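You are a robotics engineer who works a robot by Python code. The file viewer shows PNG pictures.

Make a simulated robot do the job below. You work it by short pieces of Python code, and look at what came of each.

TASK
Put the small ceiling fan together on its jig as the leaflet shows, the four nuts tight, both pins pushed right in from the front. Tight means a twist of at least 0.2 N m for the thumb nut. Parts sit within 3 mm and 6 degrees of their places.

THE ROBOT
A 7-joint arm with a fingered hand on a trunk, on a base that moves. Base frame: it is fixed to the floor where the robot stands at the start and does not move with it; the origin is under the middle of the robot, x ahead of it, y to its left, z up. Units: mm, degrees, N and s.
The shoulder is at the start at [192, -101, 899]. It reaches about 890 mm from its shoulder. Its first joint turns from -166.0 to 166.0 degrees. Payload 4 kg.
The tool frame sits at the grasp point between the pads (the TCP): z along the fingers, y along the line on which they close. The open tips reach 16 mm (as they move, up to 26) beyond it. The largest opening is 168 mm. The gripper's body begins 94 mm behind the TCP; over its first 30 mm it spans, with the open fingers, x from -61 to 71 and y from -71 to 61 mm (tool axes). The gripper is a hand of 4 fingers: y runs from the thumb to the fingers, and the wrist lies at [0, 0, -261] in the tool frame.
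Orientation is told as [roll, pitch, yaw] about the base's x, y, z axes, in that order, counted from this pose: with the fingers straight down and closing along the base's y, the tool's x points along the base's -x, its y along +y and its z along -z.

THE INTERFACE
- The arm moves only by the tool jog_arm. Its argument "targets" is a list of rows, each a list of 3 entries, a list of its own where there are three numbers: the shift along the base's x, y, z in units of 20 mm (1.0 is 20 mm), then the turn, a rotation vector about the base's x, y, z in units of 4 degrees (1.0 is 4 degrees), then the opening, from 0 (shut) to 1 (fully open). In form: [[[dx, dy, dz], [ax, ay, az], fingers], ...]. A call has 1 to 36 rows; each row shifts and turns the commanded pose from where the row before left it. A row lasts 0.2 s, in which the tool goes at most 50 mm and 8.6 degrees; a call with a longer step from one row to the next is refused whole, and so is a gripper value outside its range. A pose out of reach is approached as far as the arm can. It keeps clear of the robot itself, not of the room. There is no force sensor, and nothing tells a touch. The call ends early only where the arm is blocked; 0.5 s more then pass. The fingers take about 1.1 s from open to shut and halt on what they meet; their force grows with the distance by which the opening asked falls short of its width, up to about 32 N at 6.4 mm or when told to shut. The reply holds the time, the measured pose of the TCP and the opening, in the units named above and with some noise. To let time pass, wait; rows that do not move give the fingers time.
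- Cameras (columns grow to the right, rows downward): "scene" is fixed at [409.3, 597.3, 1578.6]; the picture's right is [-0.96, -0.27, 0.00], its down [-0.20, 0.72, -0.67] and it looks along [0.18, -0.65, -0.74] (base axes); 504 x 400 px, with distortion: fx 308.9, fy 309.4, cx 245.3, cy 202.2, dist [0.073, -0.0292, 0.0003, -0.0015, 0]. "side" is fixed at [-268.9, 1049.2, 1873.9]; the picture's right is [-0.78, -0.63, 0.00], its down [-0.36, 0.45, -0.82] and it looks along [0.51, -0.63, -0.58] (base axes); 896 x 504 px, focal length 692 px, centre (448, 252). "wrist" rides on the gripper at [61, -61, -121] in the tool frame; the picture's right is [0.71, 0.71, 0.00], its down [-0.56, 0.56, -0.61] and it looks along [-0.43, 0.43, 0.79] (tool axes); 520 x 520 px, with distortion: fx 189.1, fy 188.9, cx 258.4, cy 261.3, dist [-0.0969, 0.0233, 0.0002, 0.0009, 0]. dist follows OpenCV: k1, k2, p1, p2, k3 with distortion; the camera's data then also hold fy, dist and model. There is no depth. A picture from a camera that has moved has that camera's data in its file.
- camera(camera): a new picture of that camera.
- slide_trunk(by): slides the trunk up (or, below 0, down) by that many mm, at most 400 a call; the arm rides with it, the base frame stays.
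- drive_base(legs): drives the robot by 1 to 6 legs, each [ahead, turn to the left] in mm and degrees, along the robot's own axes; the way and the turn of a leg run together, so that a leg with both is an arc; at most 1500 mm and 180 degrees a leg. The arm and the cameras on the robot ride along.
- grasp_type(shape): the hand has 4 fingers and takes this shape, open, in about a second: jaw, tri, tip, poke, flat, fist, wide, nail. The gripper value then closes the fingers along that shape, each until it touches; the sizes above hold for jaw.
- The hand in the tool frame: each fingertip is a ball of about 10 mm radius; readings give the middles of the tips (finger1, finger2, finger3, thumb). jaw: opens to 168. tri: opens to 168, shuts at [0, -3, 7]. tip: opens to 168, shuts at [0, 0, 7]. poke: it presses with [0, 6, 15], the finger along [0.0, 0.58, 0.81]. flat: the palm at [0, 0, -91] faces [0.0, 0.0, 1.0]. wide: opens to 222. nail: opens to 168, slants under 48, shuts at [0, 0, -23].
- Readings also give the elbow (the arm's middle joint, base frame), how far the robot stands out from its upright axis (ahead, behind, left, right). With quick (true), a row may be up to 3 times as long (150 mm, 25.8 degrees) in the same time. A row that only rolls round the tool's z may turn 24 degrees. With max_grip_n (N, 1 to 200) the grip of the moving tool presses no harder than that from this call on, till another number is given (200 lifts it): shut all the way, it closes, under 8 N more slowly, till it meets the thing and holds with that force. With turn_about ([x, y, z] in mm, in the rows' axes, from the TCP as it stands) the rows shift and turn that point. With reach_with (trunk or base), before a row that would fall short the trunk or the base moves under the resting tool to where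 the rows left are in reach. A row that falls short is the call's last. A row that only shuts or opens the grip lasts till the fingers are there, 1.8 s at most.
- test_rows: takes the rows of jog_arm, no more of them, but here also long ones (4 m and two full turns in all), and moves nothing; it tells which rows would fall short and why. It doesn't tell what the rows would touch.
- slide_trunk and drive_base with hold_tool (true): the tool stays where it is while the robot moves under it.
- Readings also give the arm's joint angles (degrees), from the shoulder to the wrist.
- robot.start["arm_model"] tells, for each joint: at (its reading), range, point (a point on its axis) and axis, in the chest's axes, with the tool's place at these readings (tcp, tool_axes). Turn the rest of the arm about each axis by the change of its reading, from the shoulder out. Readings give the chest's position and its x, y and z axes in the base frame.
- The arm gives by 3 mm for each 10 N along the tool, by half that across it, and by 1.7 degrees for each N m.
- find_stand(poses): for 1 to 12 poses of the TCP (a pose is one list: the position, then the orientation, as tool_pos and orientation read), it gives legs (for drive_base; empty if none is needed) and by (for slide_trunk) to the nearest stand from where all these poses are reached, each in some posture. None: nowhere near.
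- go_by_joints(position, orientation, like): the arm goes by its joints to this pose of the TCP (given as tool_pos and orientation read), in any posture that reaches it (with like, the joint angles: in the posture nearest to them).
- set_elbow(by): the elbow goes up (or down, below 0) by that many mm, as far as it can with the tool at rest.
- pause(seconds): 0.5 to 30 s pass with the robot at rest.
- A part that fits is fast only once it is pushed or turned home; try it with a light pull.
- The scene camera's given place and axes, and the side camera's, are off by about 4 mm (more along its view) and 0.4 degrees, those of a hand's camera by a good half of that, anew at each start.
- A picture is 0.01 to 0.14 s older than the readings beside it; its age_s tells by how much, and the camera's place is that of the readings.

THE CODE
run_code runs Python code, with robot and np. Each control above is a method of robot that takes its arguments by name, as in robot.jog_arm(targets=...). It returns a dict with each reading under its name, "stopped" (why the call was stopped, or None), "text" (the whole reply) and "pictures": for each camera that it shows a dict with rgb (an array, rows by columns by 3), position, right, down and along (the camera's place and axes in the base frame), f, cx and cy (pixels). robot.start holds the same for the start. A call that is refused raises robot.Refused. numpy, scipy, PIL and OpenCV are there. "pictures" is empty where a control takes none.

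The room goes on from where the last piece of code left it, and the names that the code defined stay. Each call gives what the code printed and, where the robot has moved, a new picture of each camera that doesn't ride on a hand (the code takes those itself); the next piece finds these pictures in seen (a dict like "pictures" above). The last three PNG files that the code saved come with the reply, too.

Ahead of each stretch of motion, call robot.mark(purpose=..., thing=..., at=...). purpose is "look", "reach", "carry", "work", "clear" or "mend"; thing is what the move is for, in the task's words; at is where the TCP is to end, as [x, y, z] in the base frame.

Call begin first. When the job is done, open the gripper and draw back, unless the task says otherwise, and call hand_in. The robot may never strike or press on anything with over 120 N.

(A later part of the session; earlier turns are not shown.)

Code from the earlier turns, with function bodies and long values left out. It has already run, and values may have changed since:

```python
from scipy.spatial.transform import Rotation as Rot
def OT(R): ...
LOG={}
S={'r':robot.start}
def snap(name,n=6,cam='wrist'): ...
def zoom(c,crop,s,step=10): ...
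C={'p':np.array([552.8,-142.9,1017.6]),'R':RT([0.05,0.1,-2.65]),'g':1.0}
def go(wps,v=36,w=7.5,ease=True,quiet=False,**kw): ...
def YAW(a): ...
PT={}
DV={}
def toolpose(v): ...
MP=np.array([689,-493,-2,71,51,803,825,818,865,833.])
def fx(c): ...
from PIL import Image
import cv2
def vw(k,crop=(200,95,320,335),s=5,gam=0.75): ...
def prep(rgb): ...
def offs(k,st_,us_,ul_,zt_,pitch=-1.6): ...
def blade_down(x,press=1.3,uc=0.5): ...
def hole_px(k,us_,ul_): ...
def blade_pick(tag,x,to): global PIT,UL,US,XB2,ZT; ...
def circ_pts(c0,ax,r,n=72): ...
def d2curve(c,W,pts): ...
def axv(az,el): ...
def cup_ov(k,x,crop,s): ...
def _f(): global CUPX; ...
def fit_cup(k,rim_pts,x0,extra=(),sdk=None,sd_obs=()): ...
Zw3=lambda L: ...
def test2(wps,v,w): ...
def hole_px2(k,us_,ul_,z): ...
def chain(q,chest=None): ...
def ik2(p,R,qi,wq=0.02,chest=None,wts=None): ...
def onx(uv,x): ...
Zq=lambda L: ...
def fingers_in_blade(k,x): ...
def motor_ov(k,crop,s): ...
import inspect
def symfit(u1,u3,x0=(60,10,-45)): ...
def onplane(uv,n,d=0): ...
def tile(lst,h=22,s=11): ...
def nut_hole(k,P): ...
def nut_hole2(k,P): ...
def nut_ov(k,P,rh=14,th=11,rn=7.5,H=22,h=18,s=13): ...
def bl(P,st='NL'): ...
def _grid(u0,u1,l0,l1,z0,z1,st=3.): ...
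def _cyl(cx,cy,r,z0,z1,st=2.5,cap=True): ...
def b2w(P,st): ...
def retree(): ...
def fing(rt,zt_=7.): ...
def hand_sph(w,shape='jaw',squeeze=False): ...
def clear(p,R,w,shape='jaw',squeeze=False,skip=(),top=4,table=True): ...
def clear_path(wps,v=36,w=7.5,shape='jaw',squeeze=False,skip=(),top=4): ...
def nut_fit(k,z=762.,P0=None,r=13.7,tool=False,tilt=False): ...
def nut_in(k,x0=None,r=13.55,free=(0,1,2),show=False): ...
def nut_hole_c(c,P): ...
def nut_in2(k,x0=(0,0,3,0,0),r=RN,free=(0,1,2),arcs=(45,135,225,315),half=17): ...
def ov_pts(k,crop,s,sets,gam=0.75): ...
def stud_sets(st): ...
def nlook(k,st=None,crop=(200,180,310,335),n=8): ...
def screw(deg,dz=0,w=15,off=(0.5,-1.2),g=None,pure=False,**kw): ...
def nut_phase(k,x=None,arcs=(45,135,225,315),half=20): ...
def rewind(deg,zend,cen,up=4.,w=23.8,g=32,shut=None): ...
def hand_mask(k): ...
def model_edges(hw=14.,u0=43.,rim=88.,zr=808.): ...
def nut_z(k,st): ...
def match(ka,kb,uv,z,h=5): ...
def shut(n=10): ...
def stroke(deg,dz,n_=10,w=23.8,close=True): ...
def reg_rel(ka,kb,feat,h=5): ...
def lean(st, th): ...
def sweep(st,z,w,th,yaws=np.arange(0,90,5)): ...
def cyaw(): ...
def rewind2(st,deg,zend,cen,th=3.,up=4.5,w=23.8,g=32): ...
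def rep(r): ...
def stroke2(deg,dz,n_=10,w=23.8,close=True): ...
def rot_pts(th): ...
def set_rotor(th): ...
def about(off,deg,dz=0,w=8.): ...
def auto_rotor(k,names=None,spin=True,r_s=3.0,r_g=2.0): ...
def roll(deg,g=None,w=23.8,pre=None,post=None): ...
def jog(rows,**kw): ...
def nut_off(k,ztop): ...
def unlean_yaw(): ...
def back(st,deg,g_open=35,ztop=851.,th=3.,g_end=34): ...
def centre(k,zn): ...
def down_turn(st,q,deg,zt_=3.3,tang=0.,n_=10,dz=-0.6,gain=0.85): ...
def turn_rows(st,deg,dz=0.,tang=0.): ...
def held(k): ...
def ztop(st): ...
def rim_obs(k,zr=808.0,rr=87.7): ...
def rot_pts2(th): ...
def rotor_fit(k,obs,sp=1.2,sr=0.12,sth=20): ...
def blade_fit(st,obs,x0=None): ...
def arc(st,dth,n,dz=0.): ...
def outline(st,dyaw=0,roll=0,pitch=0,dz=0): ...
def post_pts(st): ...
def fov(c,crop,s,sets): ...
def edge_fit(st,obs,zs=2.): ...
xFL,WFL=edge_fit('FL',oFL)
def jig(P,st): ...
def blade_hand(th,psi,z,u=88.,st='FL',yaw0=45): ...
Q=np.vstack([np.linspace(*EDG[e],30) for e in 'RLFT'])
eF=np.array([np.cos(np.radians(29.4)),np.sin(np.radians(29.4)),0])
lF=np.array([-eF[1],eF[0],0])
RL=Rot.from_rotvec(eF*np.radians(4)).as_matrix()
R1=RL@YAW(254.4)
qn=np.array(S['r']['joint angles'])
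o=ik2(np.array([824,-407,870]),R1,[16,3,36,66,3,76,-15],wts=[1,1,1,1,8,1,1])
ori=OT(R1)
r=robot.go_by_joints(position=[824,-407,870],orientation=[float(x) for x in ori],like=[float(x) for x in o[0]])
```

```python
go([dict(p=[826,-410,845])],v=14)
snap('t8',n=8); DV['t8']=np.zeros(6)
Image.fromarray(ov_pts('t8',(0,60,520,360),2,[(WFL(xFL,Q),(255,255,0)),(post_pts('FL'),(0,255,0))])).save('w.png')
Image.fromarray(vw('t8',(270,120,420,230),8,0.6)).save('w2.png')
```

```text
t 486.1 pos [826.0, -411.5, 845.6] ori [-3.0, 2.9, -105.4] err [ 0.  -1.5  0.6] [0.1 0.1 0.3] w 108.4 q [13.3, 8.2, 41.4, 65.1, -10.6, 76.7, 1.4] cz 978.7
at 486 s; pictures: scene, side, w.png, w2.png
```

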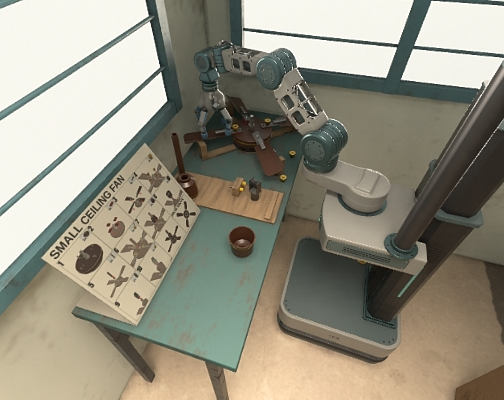

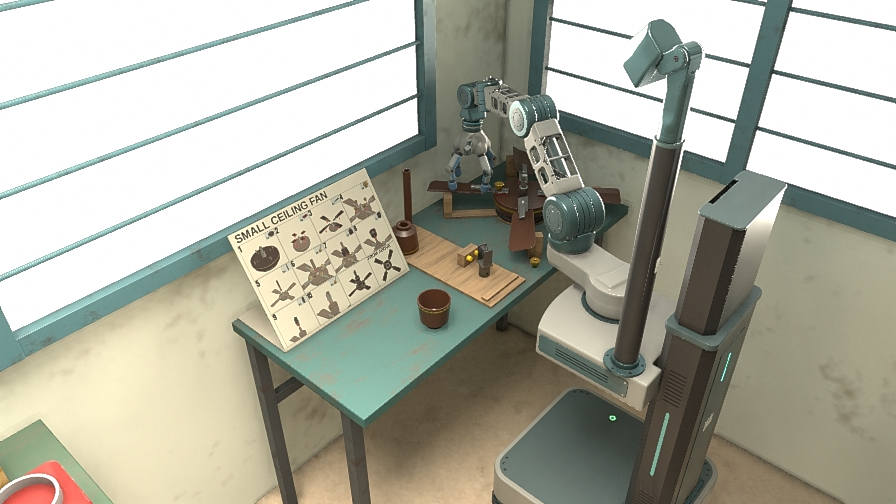

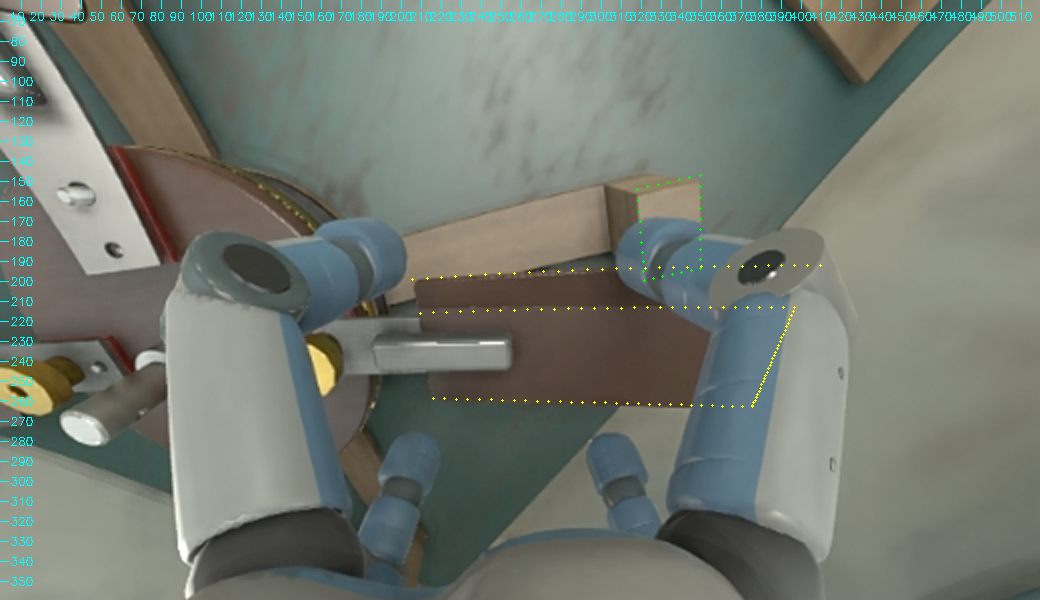

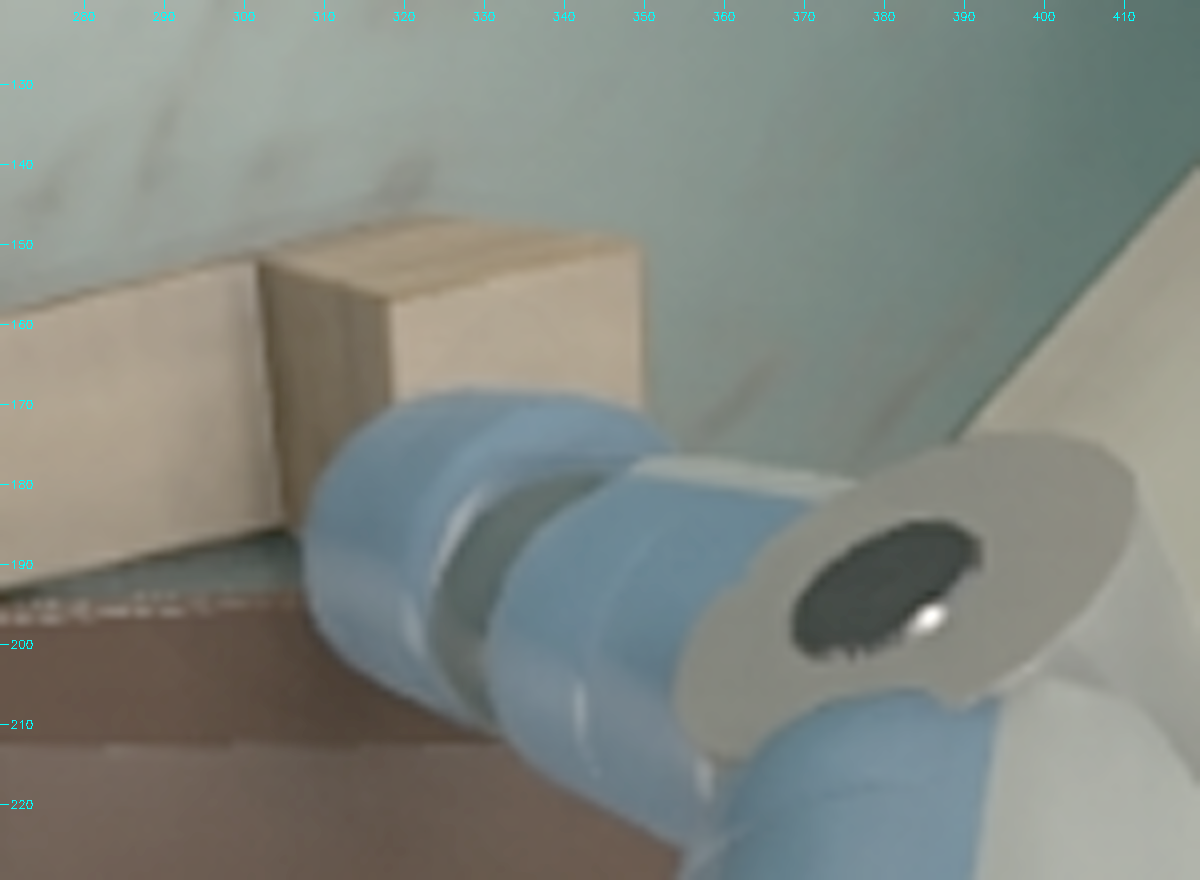

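```python
go([dict(d=-4.5*eF+1.2*lF+[0,0,-8],g=103,n=2),dict(d=[0,0,-14],n=4),dict(d=[0,0,0],n=1)])
snap('t9',n=6); DV['t9']=np.zeros(6); print(toolpose('t9')[0],S['r']['fingertips'])
go([dict(d=[0,0,0],g=0,n=1),dict(d=[0,0,0],n=6)],ease=False,max_grip_n=10)
snap('t10',n=6); DV['t10']=np.zeros(6); print(toolpose('t10')[0],S['r']['fingertips'])
Image.fromarray(np.vstack([ov_pts(k,(0,120,420,340),3,[(WFL(xFL,Q),(255,255,0)),(post_pts('FL'),(0,255,0))]) for k in('t9','t10')])).save('w.png')
```

```text
t 487.8 pos [821.6, -411.6, 824.5] ori [-3.0, 2.9, -105.6] err [ 0.1 -0.4  1.5] [0.1 0.1 0.1] w 102.3 q [13.2, 8.2, 41.1, 69.9, -7.9, 72.1, -1.1] cz 978.7
[ 819.8 -413.7  824.3] [[60.6, 0.0, 6.9], [0.0, 61.1, 6.4], [-61.0, -0.4, 6.6], [0.2, -60.9, 7.0]]
t 490.4 pos [821.7, -412.5, 829.8] ori [-2.9, 2.7, -105.9] err [ 0.2 -1.3  6.8] [-0.1  0.1 -0.2] w 79.4 q [13.2, 8.1, 40.8, 69.5, -7.5, 72.8, -1.1] cz 979.9
[ 820.3 -413.9  830.1] [[50.8, -0.4, 6.2], [0.6, 53.2, 6.3], [-42.5, 0.1, 3.5], [0.1, -44.5, 4.7]]
at 490 s; pictures: scene, side, w.png
```

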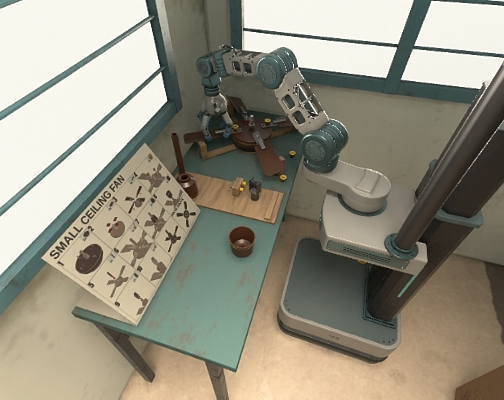

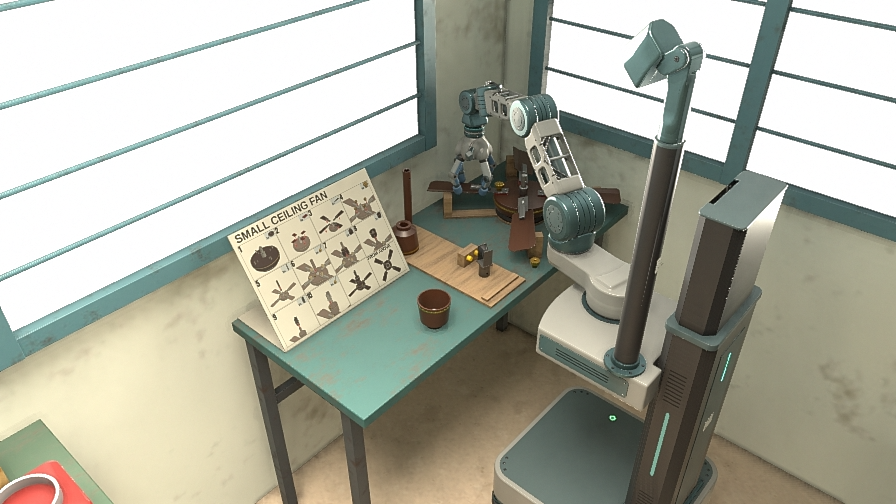

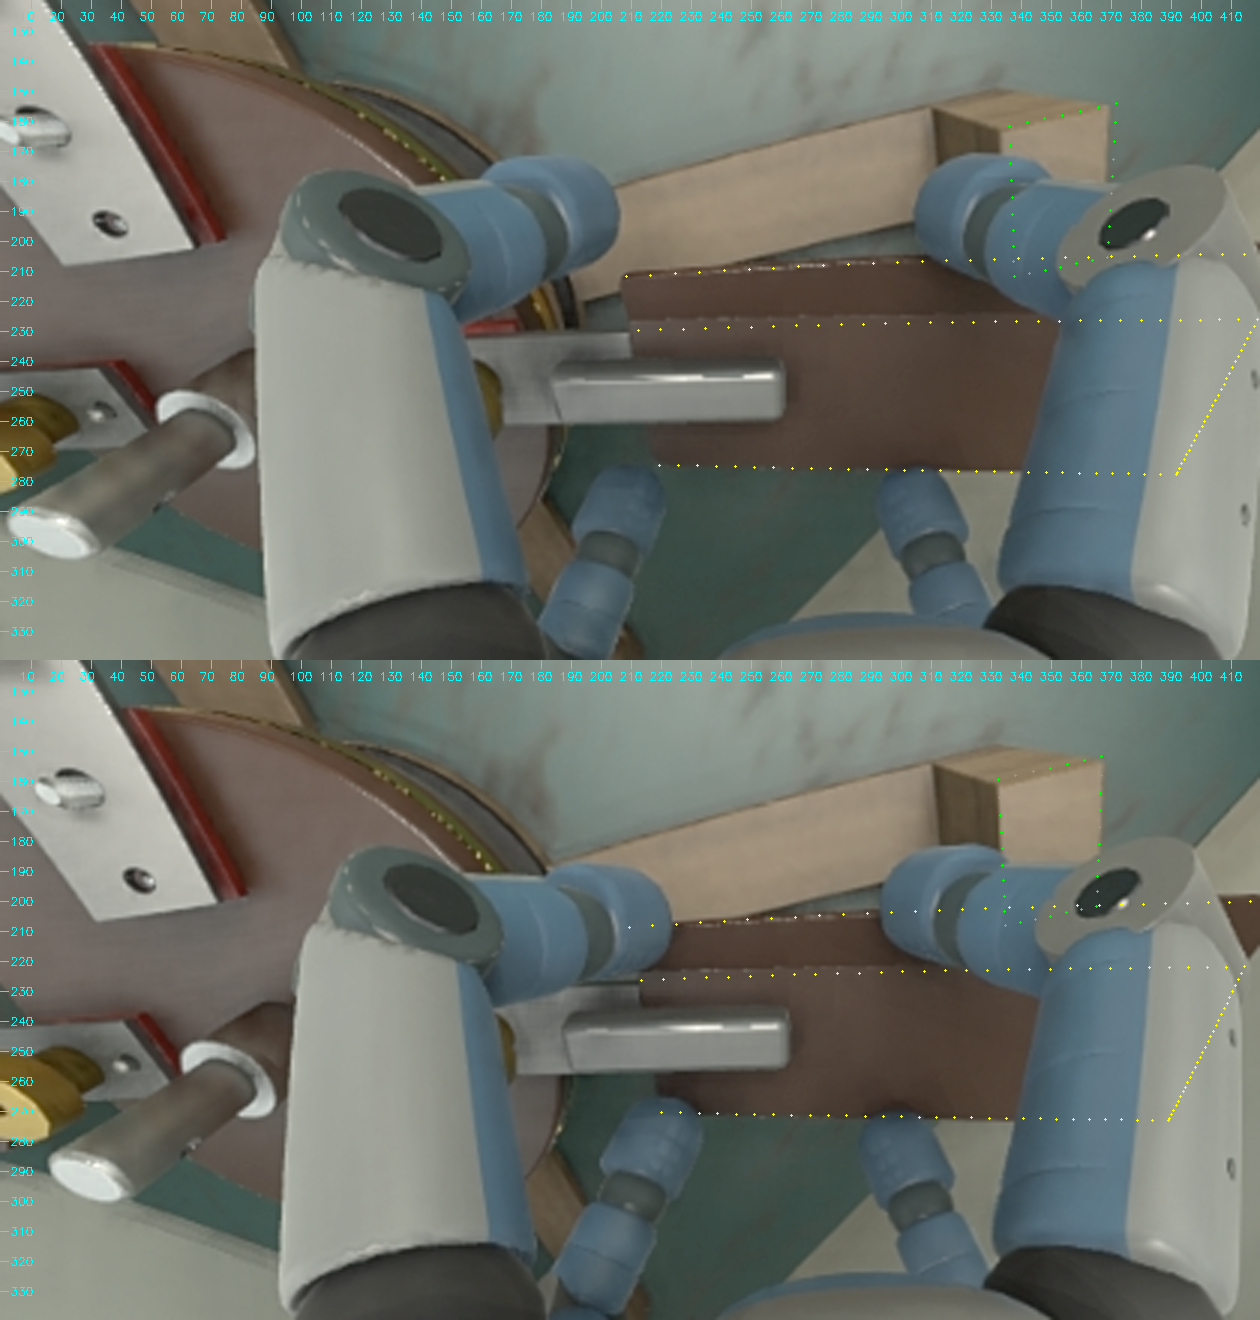

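```python
go([dict(d=[0,-1,10],n=4),dict(d=[0,0,0],n=1)],max_grip_n=10)
snap('t11',n=6); DV['t11']=np.zeros(6); print(toolpose('t11')[0],S['r']['fingertips'])
Image.fromarray(np.vstack([ov_pts(k,(0,120,420,340),3,[(WFL(xFL,Q),(255,255,0)),(post_pts('FL'),(0,255,0))]) for k in('t11',)])).save('w.png')
for uv,z in [((262,240),824),((190,240),824),((262,221),815),((265,272),813)]:
    a=LOG['t10']['rgb'].astype(float).mean(2); b=LOG['t11']['rgb'].astype(float).mean(2); u,v=uv
    print(uv,cv2.phaseCorrelate(a[v-10:v+10,u-10:u+10]*1.,b[v-10:v+10,u-10:u+10]*1.,cv2.createHanningWindow((20,20),cv2.CV_64F))[0])
```

```text
t 491.7 pos [820.8, -413.0, 832.3] ori [-3.0, 2.7, -105.7] err [-0.7 -0.8 -0.7] [-0.1  0.2 -0. ] w 77.2 q [13.3, 8.1, 40.7, 69.1, -7.8, 73.5, -1.1] cz 979.6
[ 819.5 -414.5  832.5] [[50.8, -0.4, 6.2], [0.6, 53.2, 6.3], [-41.9, 0.7, 5.1], [-0.2, -43.0, 5.4]]
(262, 240) (0.033581267387203795, -0.6111449842903056)
(190, 240) (0.21720427418349963, -1.1676139064244673)
(262, 221) (0.7398793357094924, 0.05050015347165804)
(265, 272) (27.42146481897235, 9.122352631379762)
at 492 s; pictures: scene, side, w.png
```

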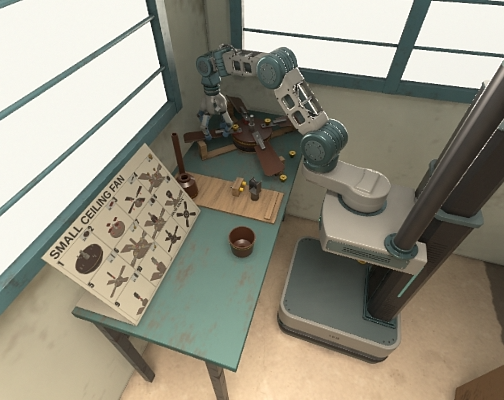

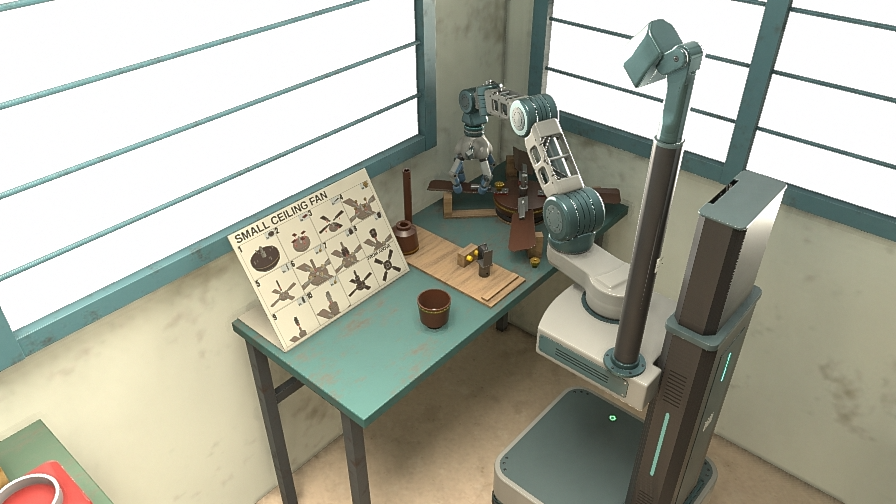

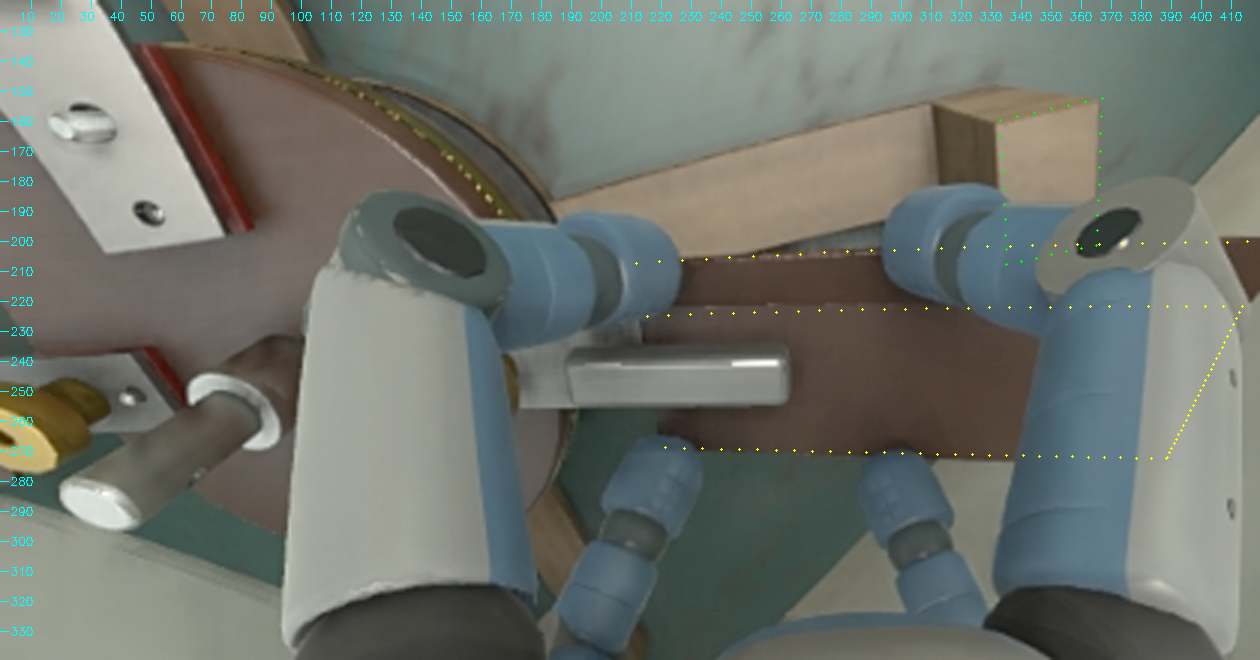

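```python
def Rz(a): return Rot.from_rotvec([0,0,np.radians(a)]).as_matrix()
def swing(c,deg,n,dz=0,p=None,R=None):
    p=C['p'] if p is None else p; R=C['R'] if R is None else R; c=np.r_[c[:2],0]
    return [dict(p=c+Rz(deg*i/n)@(p-c)+[0,0,dz*min(1,2*i/n)],R=Rz(deg*i/n)@R,n=1) for i in range(1,n+1)]
w1=swing(PT['sFL'],4.1,4,1.2); w2=swing(MP,3.0,5,0,w1[-1]['p'],w1[-1]['R'])
go(w1+w2,ease=False,max_grip_n=10)
snap('t12',n=6); DV['t12']=np.zeros(6); print(toolpose('t12')[0],S['r']['fingertips'])
Image.fromarray(ov_pts('t12',(0,100,420,340),3,[(post_pts('FL'),(0,255,0))]+stud_sets('NL')+stud_sets('NR'))).save('w.png')
snap('sd6',n=6,cam='side'); Image.fromarray(zoom(LOG['sd6'],(410,140,640,280),5)).save('w2.png')
```

```text
t 493.7 pos [813.0, -401.9, 834.5] ori [-3.0, 2.5, -98.8] err [-0.7 -1.2  0.3] [-0.3  0.2 -0.2] w 75.4 q [13.3, 6.6, 37.8, 73.5, -5.5, 72.1, -8.6] cz 979.7
[ 812.2 -402.6  835.5] [[50.2, -0.3, 5.7], [-0.1, 53.1, 6.6], [-36.8, 0.1, 4.6], [-0.2, -41.9, 4.9]]
at 495 s; pictures: scene, side, w.png, w2.png
```

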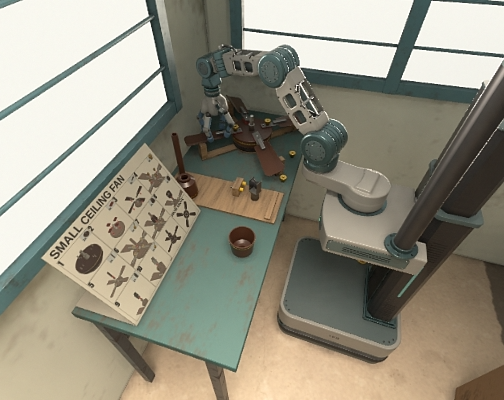

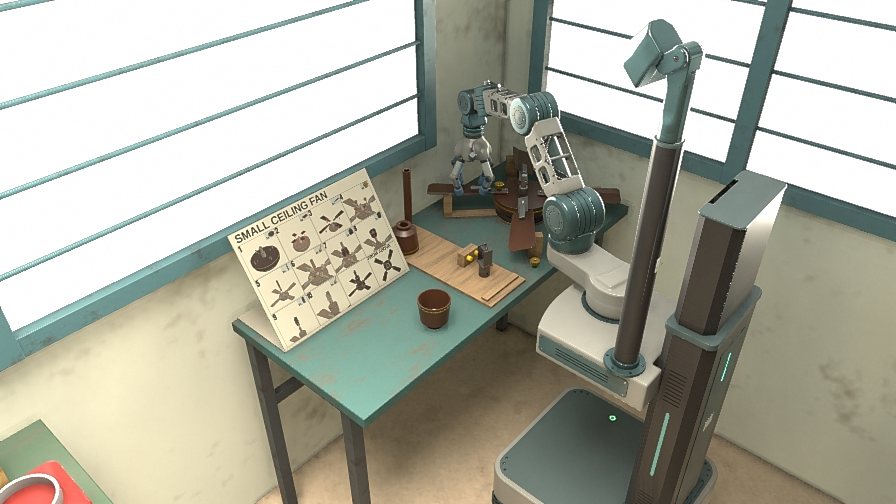

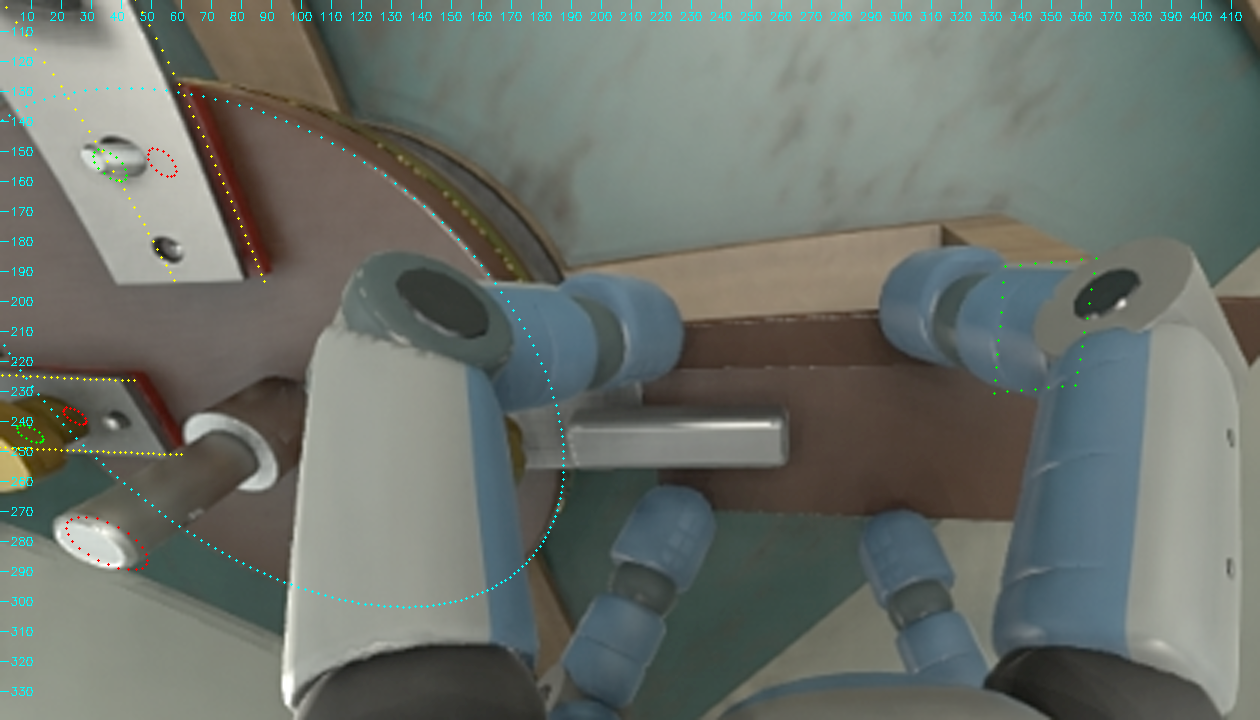

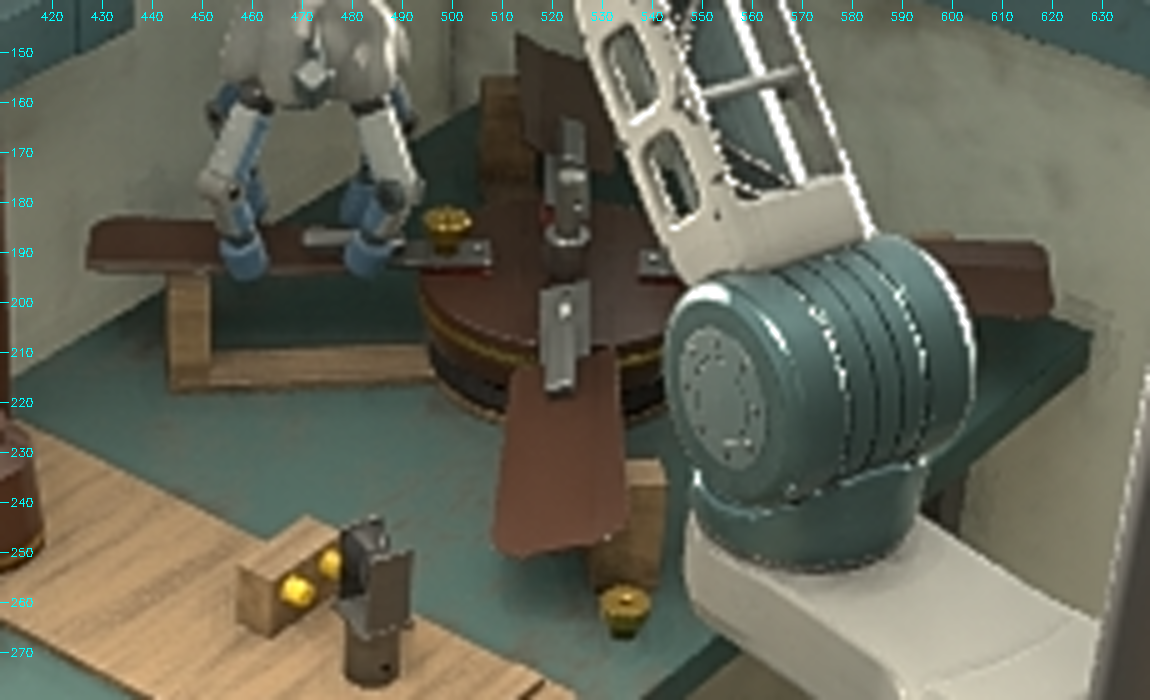

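```python
go(swing(MP,2.0,4,-0.5),ease=False,max_grip_n=10)
snap('t13',n=6); DV['t13']=np.zeros(6); print(toolpose('t13')[0],S['r']['fingertips'])
Image.fromarray(ov_pts('t13',(0,100,420,340),3,[(post_pts('FL'),(0,255,0))]+stud_sets('NL')+stud_sets('NR'))).save('w.png')
snap('sd7',n=6,cam='side'); Image.fromarray(zoom(LOG['sd7'],(410,140,640,280),5)).save('w2.png')
```

```text
t 497.6 pos [811.0, -400.6, 833.3] ori [-2.5, 2.7, -97.7] err [ 0.6 -4.2 -0.4] [-0.2 -0.3 -1.1] w 75.4 q [13.2, 6.5, 36.7, 75.4, -5.7, 70.9, -9.5] cz 979.7
[ 811.9 -399.5  834.4] [[50.2, -0.3, 5.7], [-0.1, 53.1, 6.6], [-36.8, 0.1, 4.6], [-0.2, -41.9, 4.9]]
at 498 s; pictures: scene, side, w.png, w2.png
```

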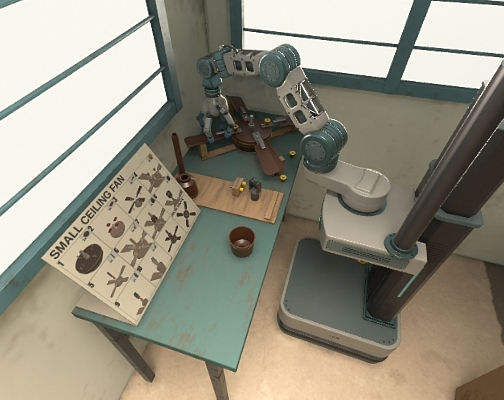

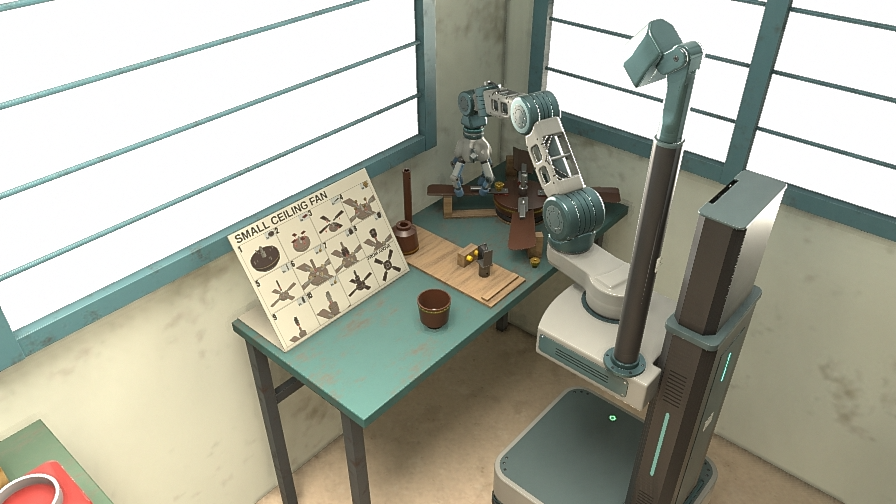

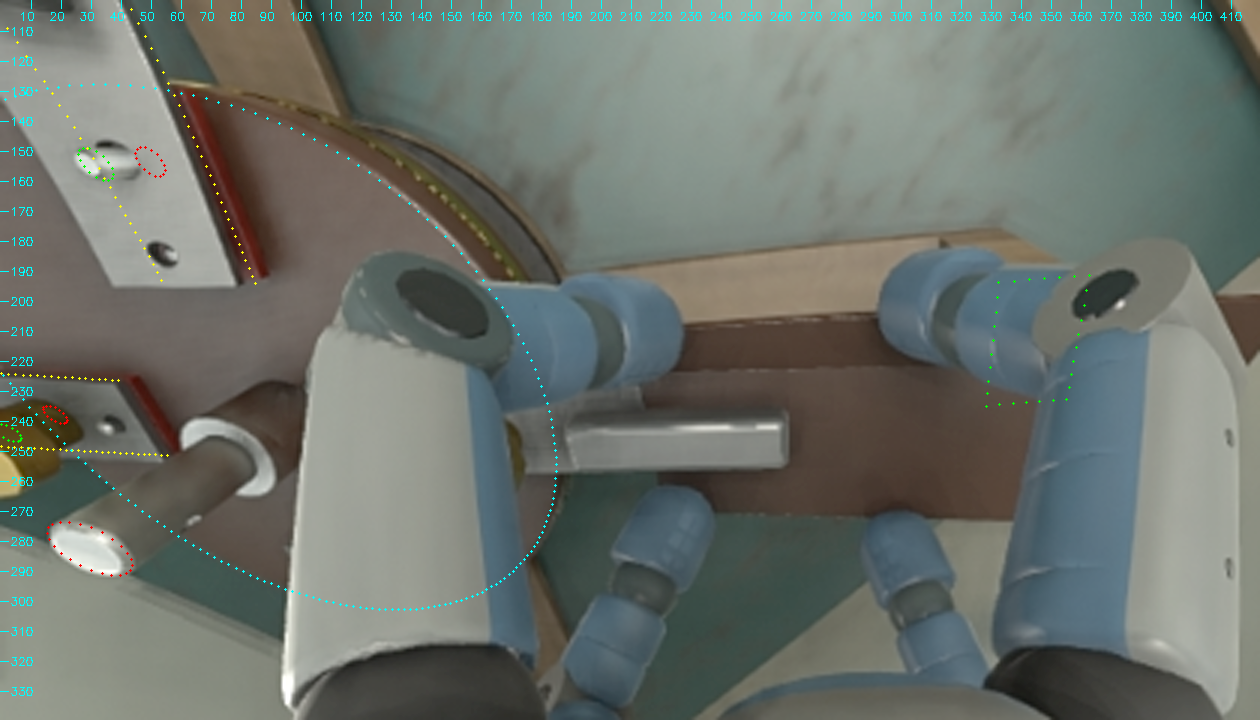

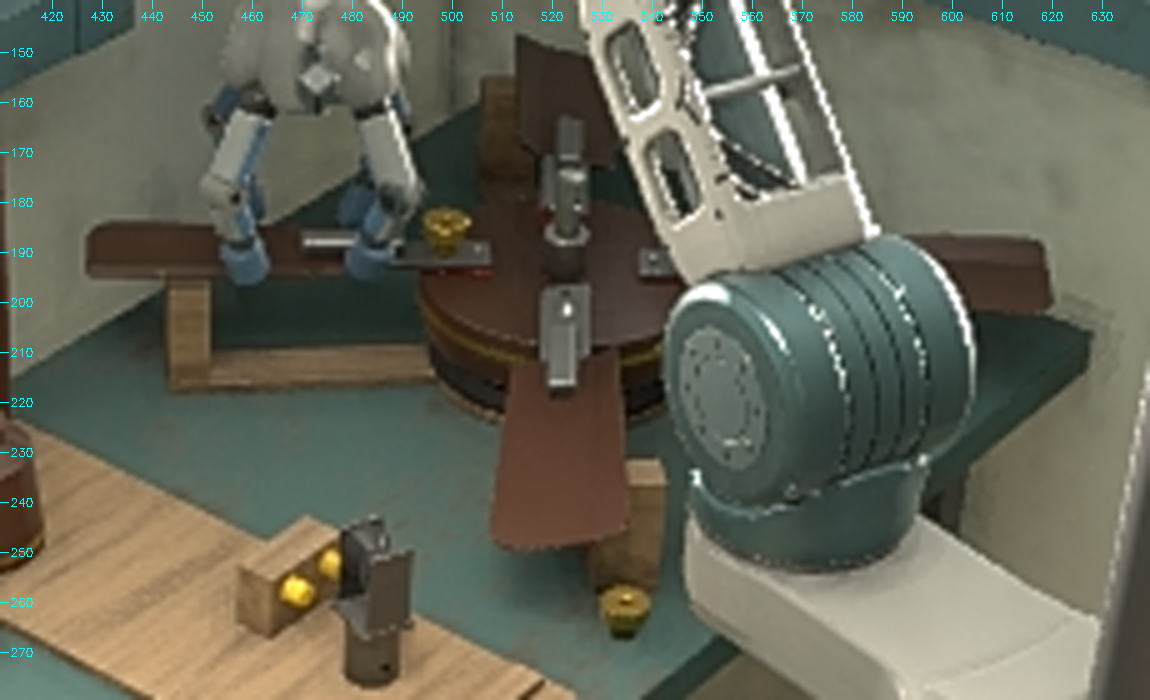

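```python
snap('sd7',n=14,cam='side'); snap('sc7',n=14,cam='scene'); sd,sc=fx(LOG['sd7']),fx(LOG['sc7'])
Image.fromarray(np.hstack([fov(sd,(495,140,550,260),9,[]),fov(sc,(225,90,300,210),9,[])])).save('w.png')
Image.fromarray(np.hstack([vw(k,(0,60,130,310),5,0.7) for k in ('t12','t13')])).save('w2.png')
```

```text
at 502 s; pictures: w.png, w2.png
```

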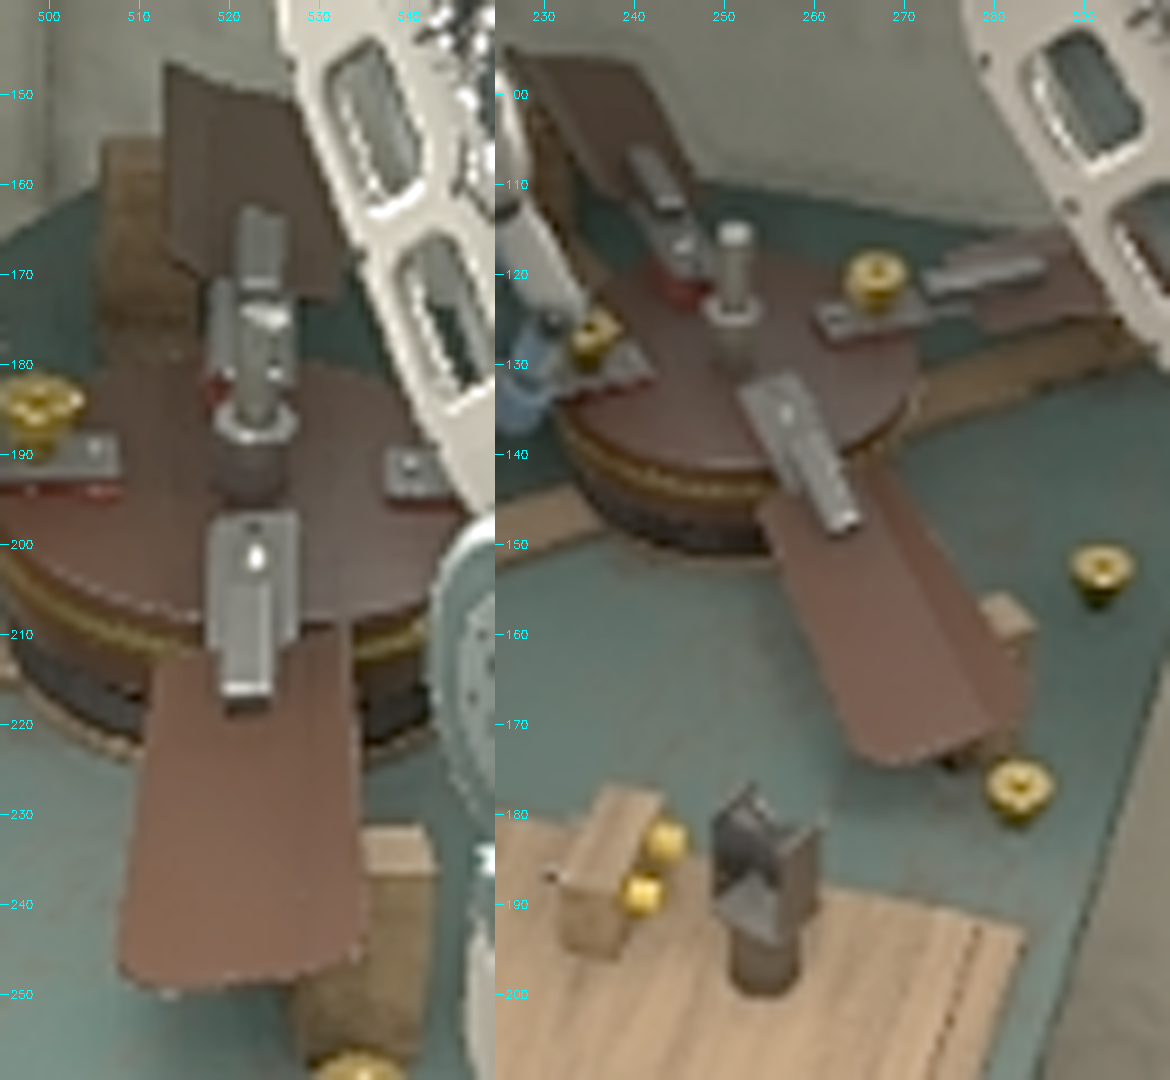

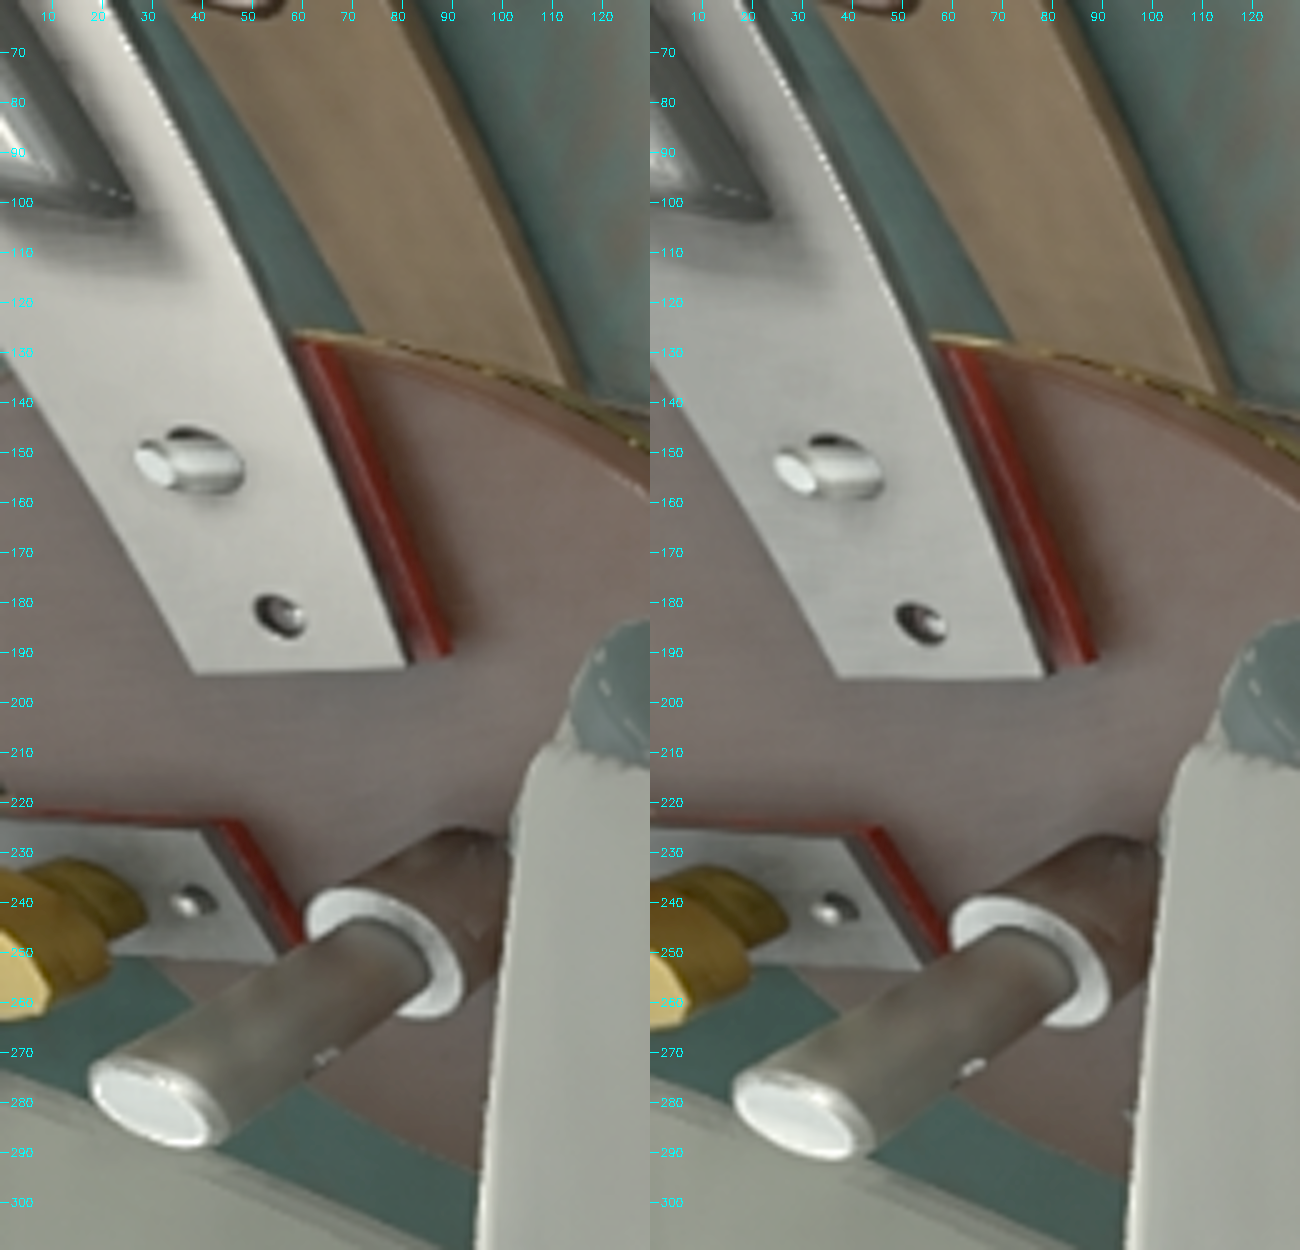

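```python
go(swing(MP,2.5,6,0),ease=False,max_grip_n=10)
snap('t14',n=4); DV['t14']=np.zeros(6); print(toolpose('t14')[0],S['r']['fingertips'])
Image.fromarray(ov_pts('t14',(0,60,420,340),3,[(post_pts('FL'),(0,255,0))]+stud_sets('NL')+stud_sets('NR'))).save('w.png')
snap('sd8',n=3,cam='side'); Image.fromarray(zoom(LOG['sd8'],(410,140,640,280),5)).save('w2.png')
```

```text
t 505.0 pos [806.9, -394.7, 833.4] ori [-2.6, 2.6, -94.8] err [ 0.9 -3.4 -0.3] [-0.2 -0.2 -0.7] w 75.4 q [13.3, 6.0, 35.5, 77.3, -5.4, 70.3, -12.2] cz 979.7
[ 806.8 -393.1  833. ] [[50.2, -0.3, 5.7], [-0.1, 53.1, 6.6], [-36.8, 0.1, 4.6], [-0.2, -41.9, 4.9]]
at 506 s; pictures: scene, side, w.png, w2.png
```

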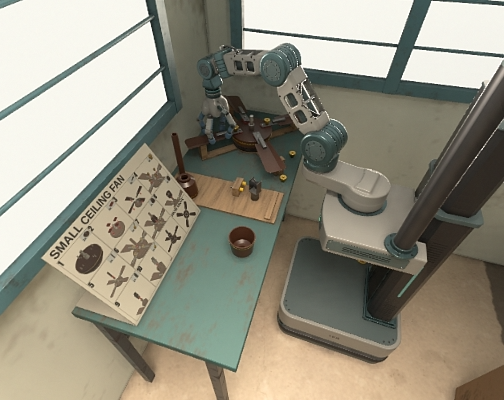

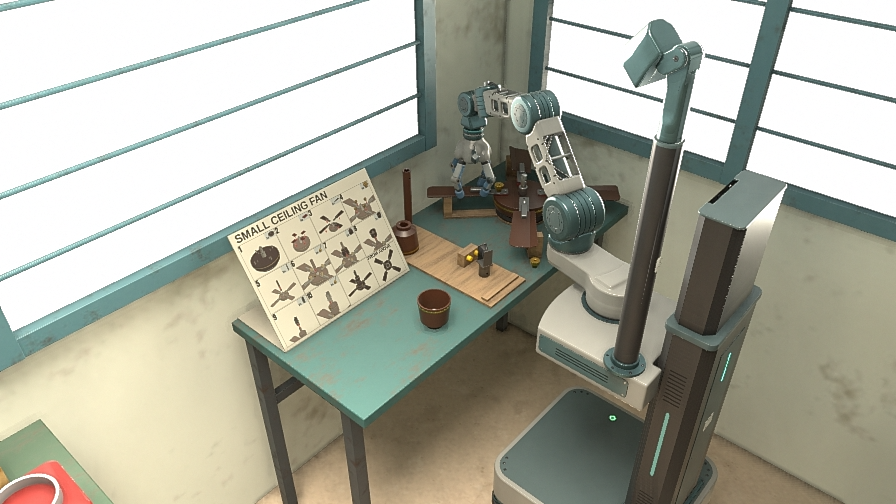

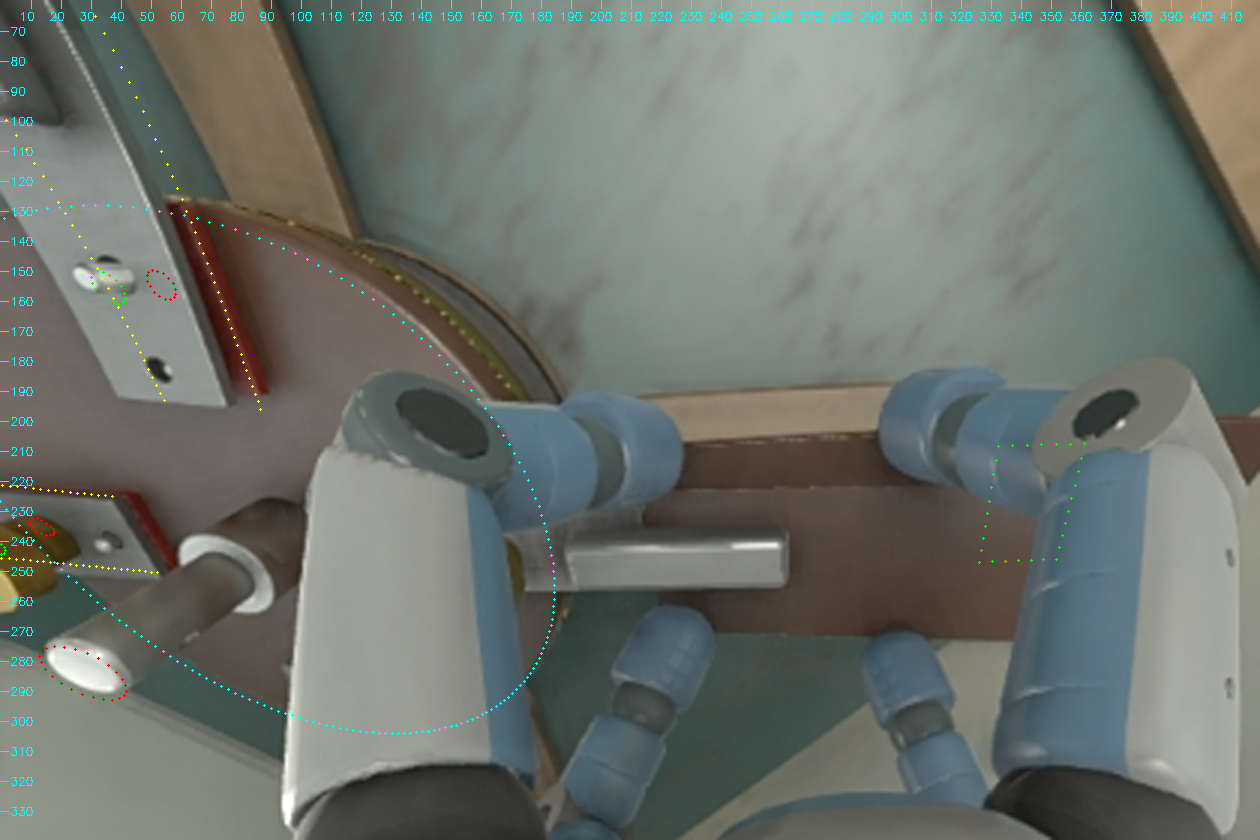

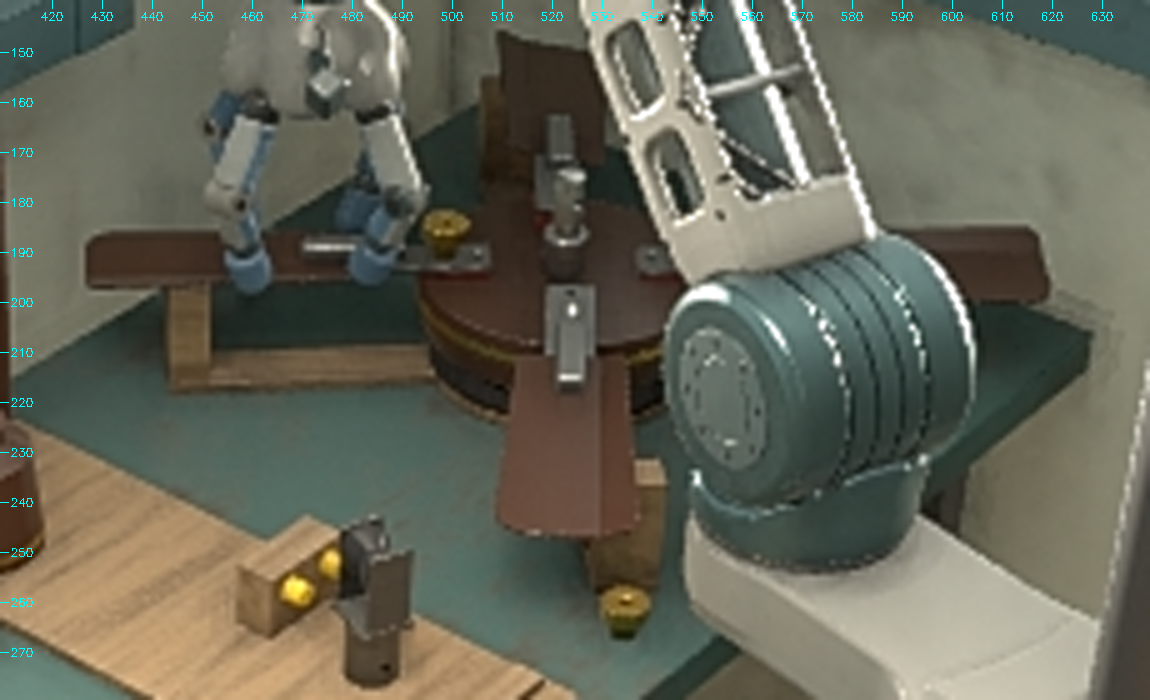

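```python
Image.fromarray(vw('t14',(0,80,110,300),6,0.7)).save('w.png')
snap('sd8',n=8,cam='side'); snap('sc8',n=8,cam='scene'); sd,sc=fx(LOG['sd8']),fx(LOG['sc8'])
Image.fromarray(np.hstack([fov(sd,(495,140,550,260),9,[]),fov(sc,(225,90,300,210),9,[])])).save('w2.png')
```

```text
at 508 s; pictures: w.png, w2.png
```

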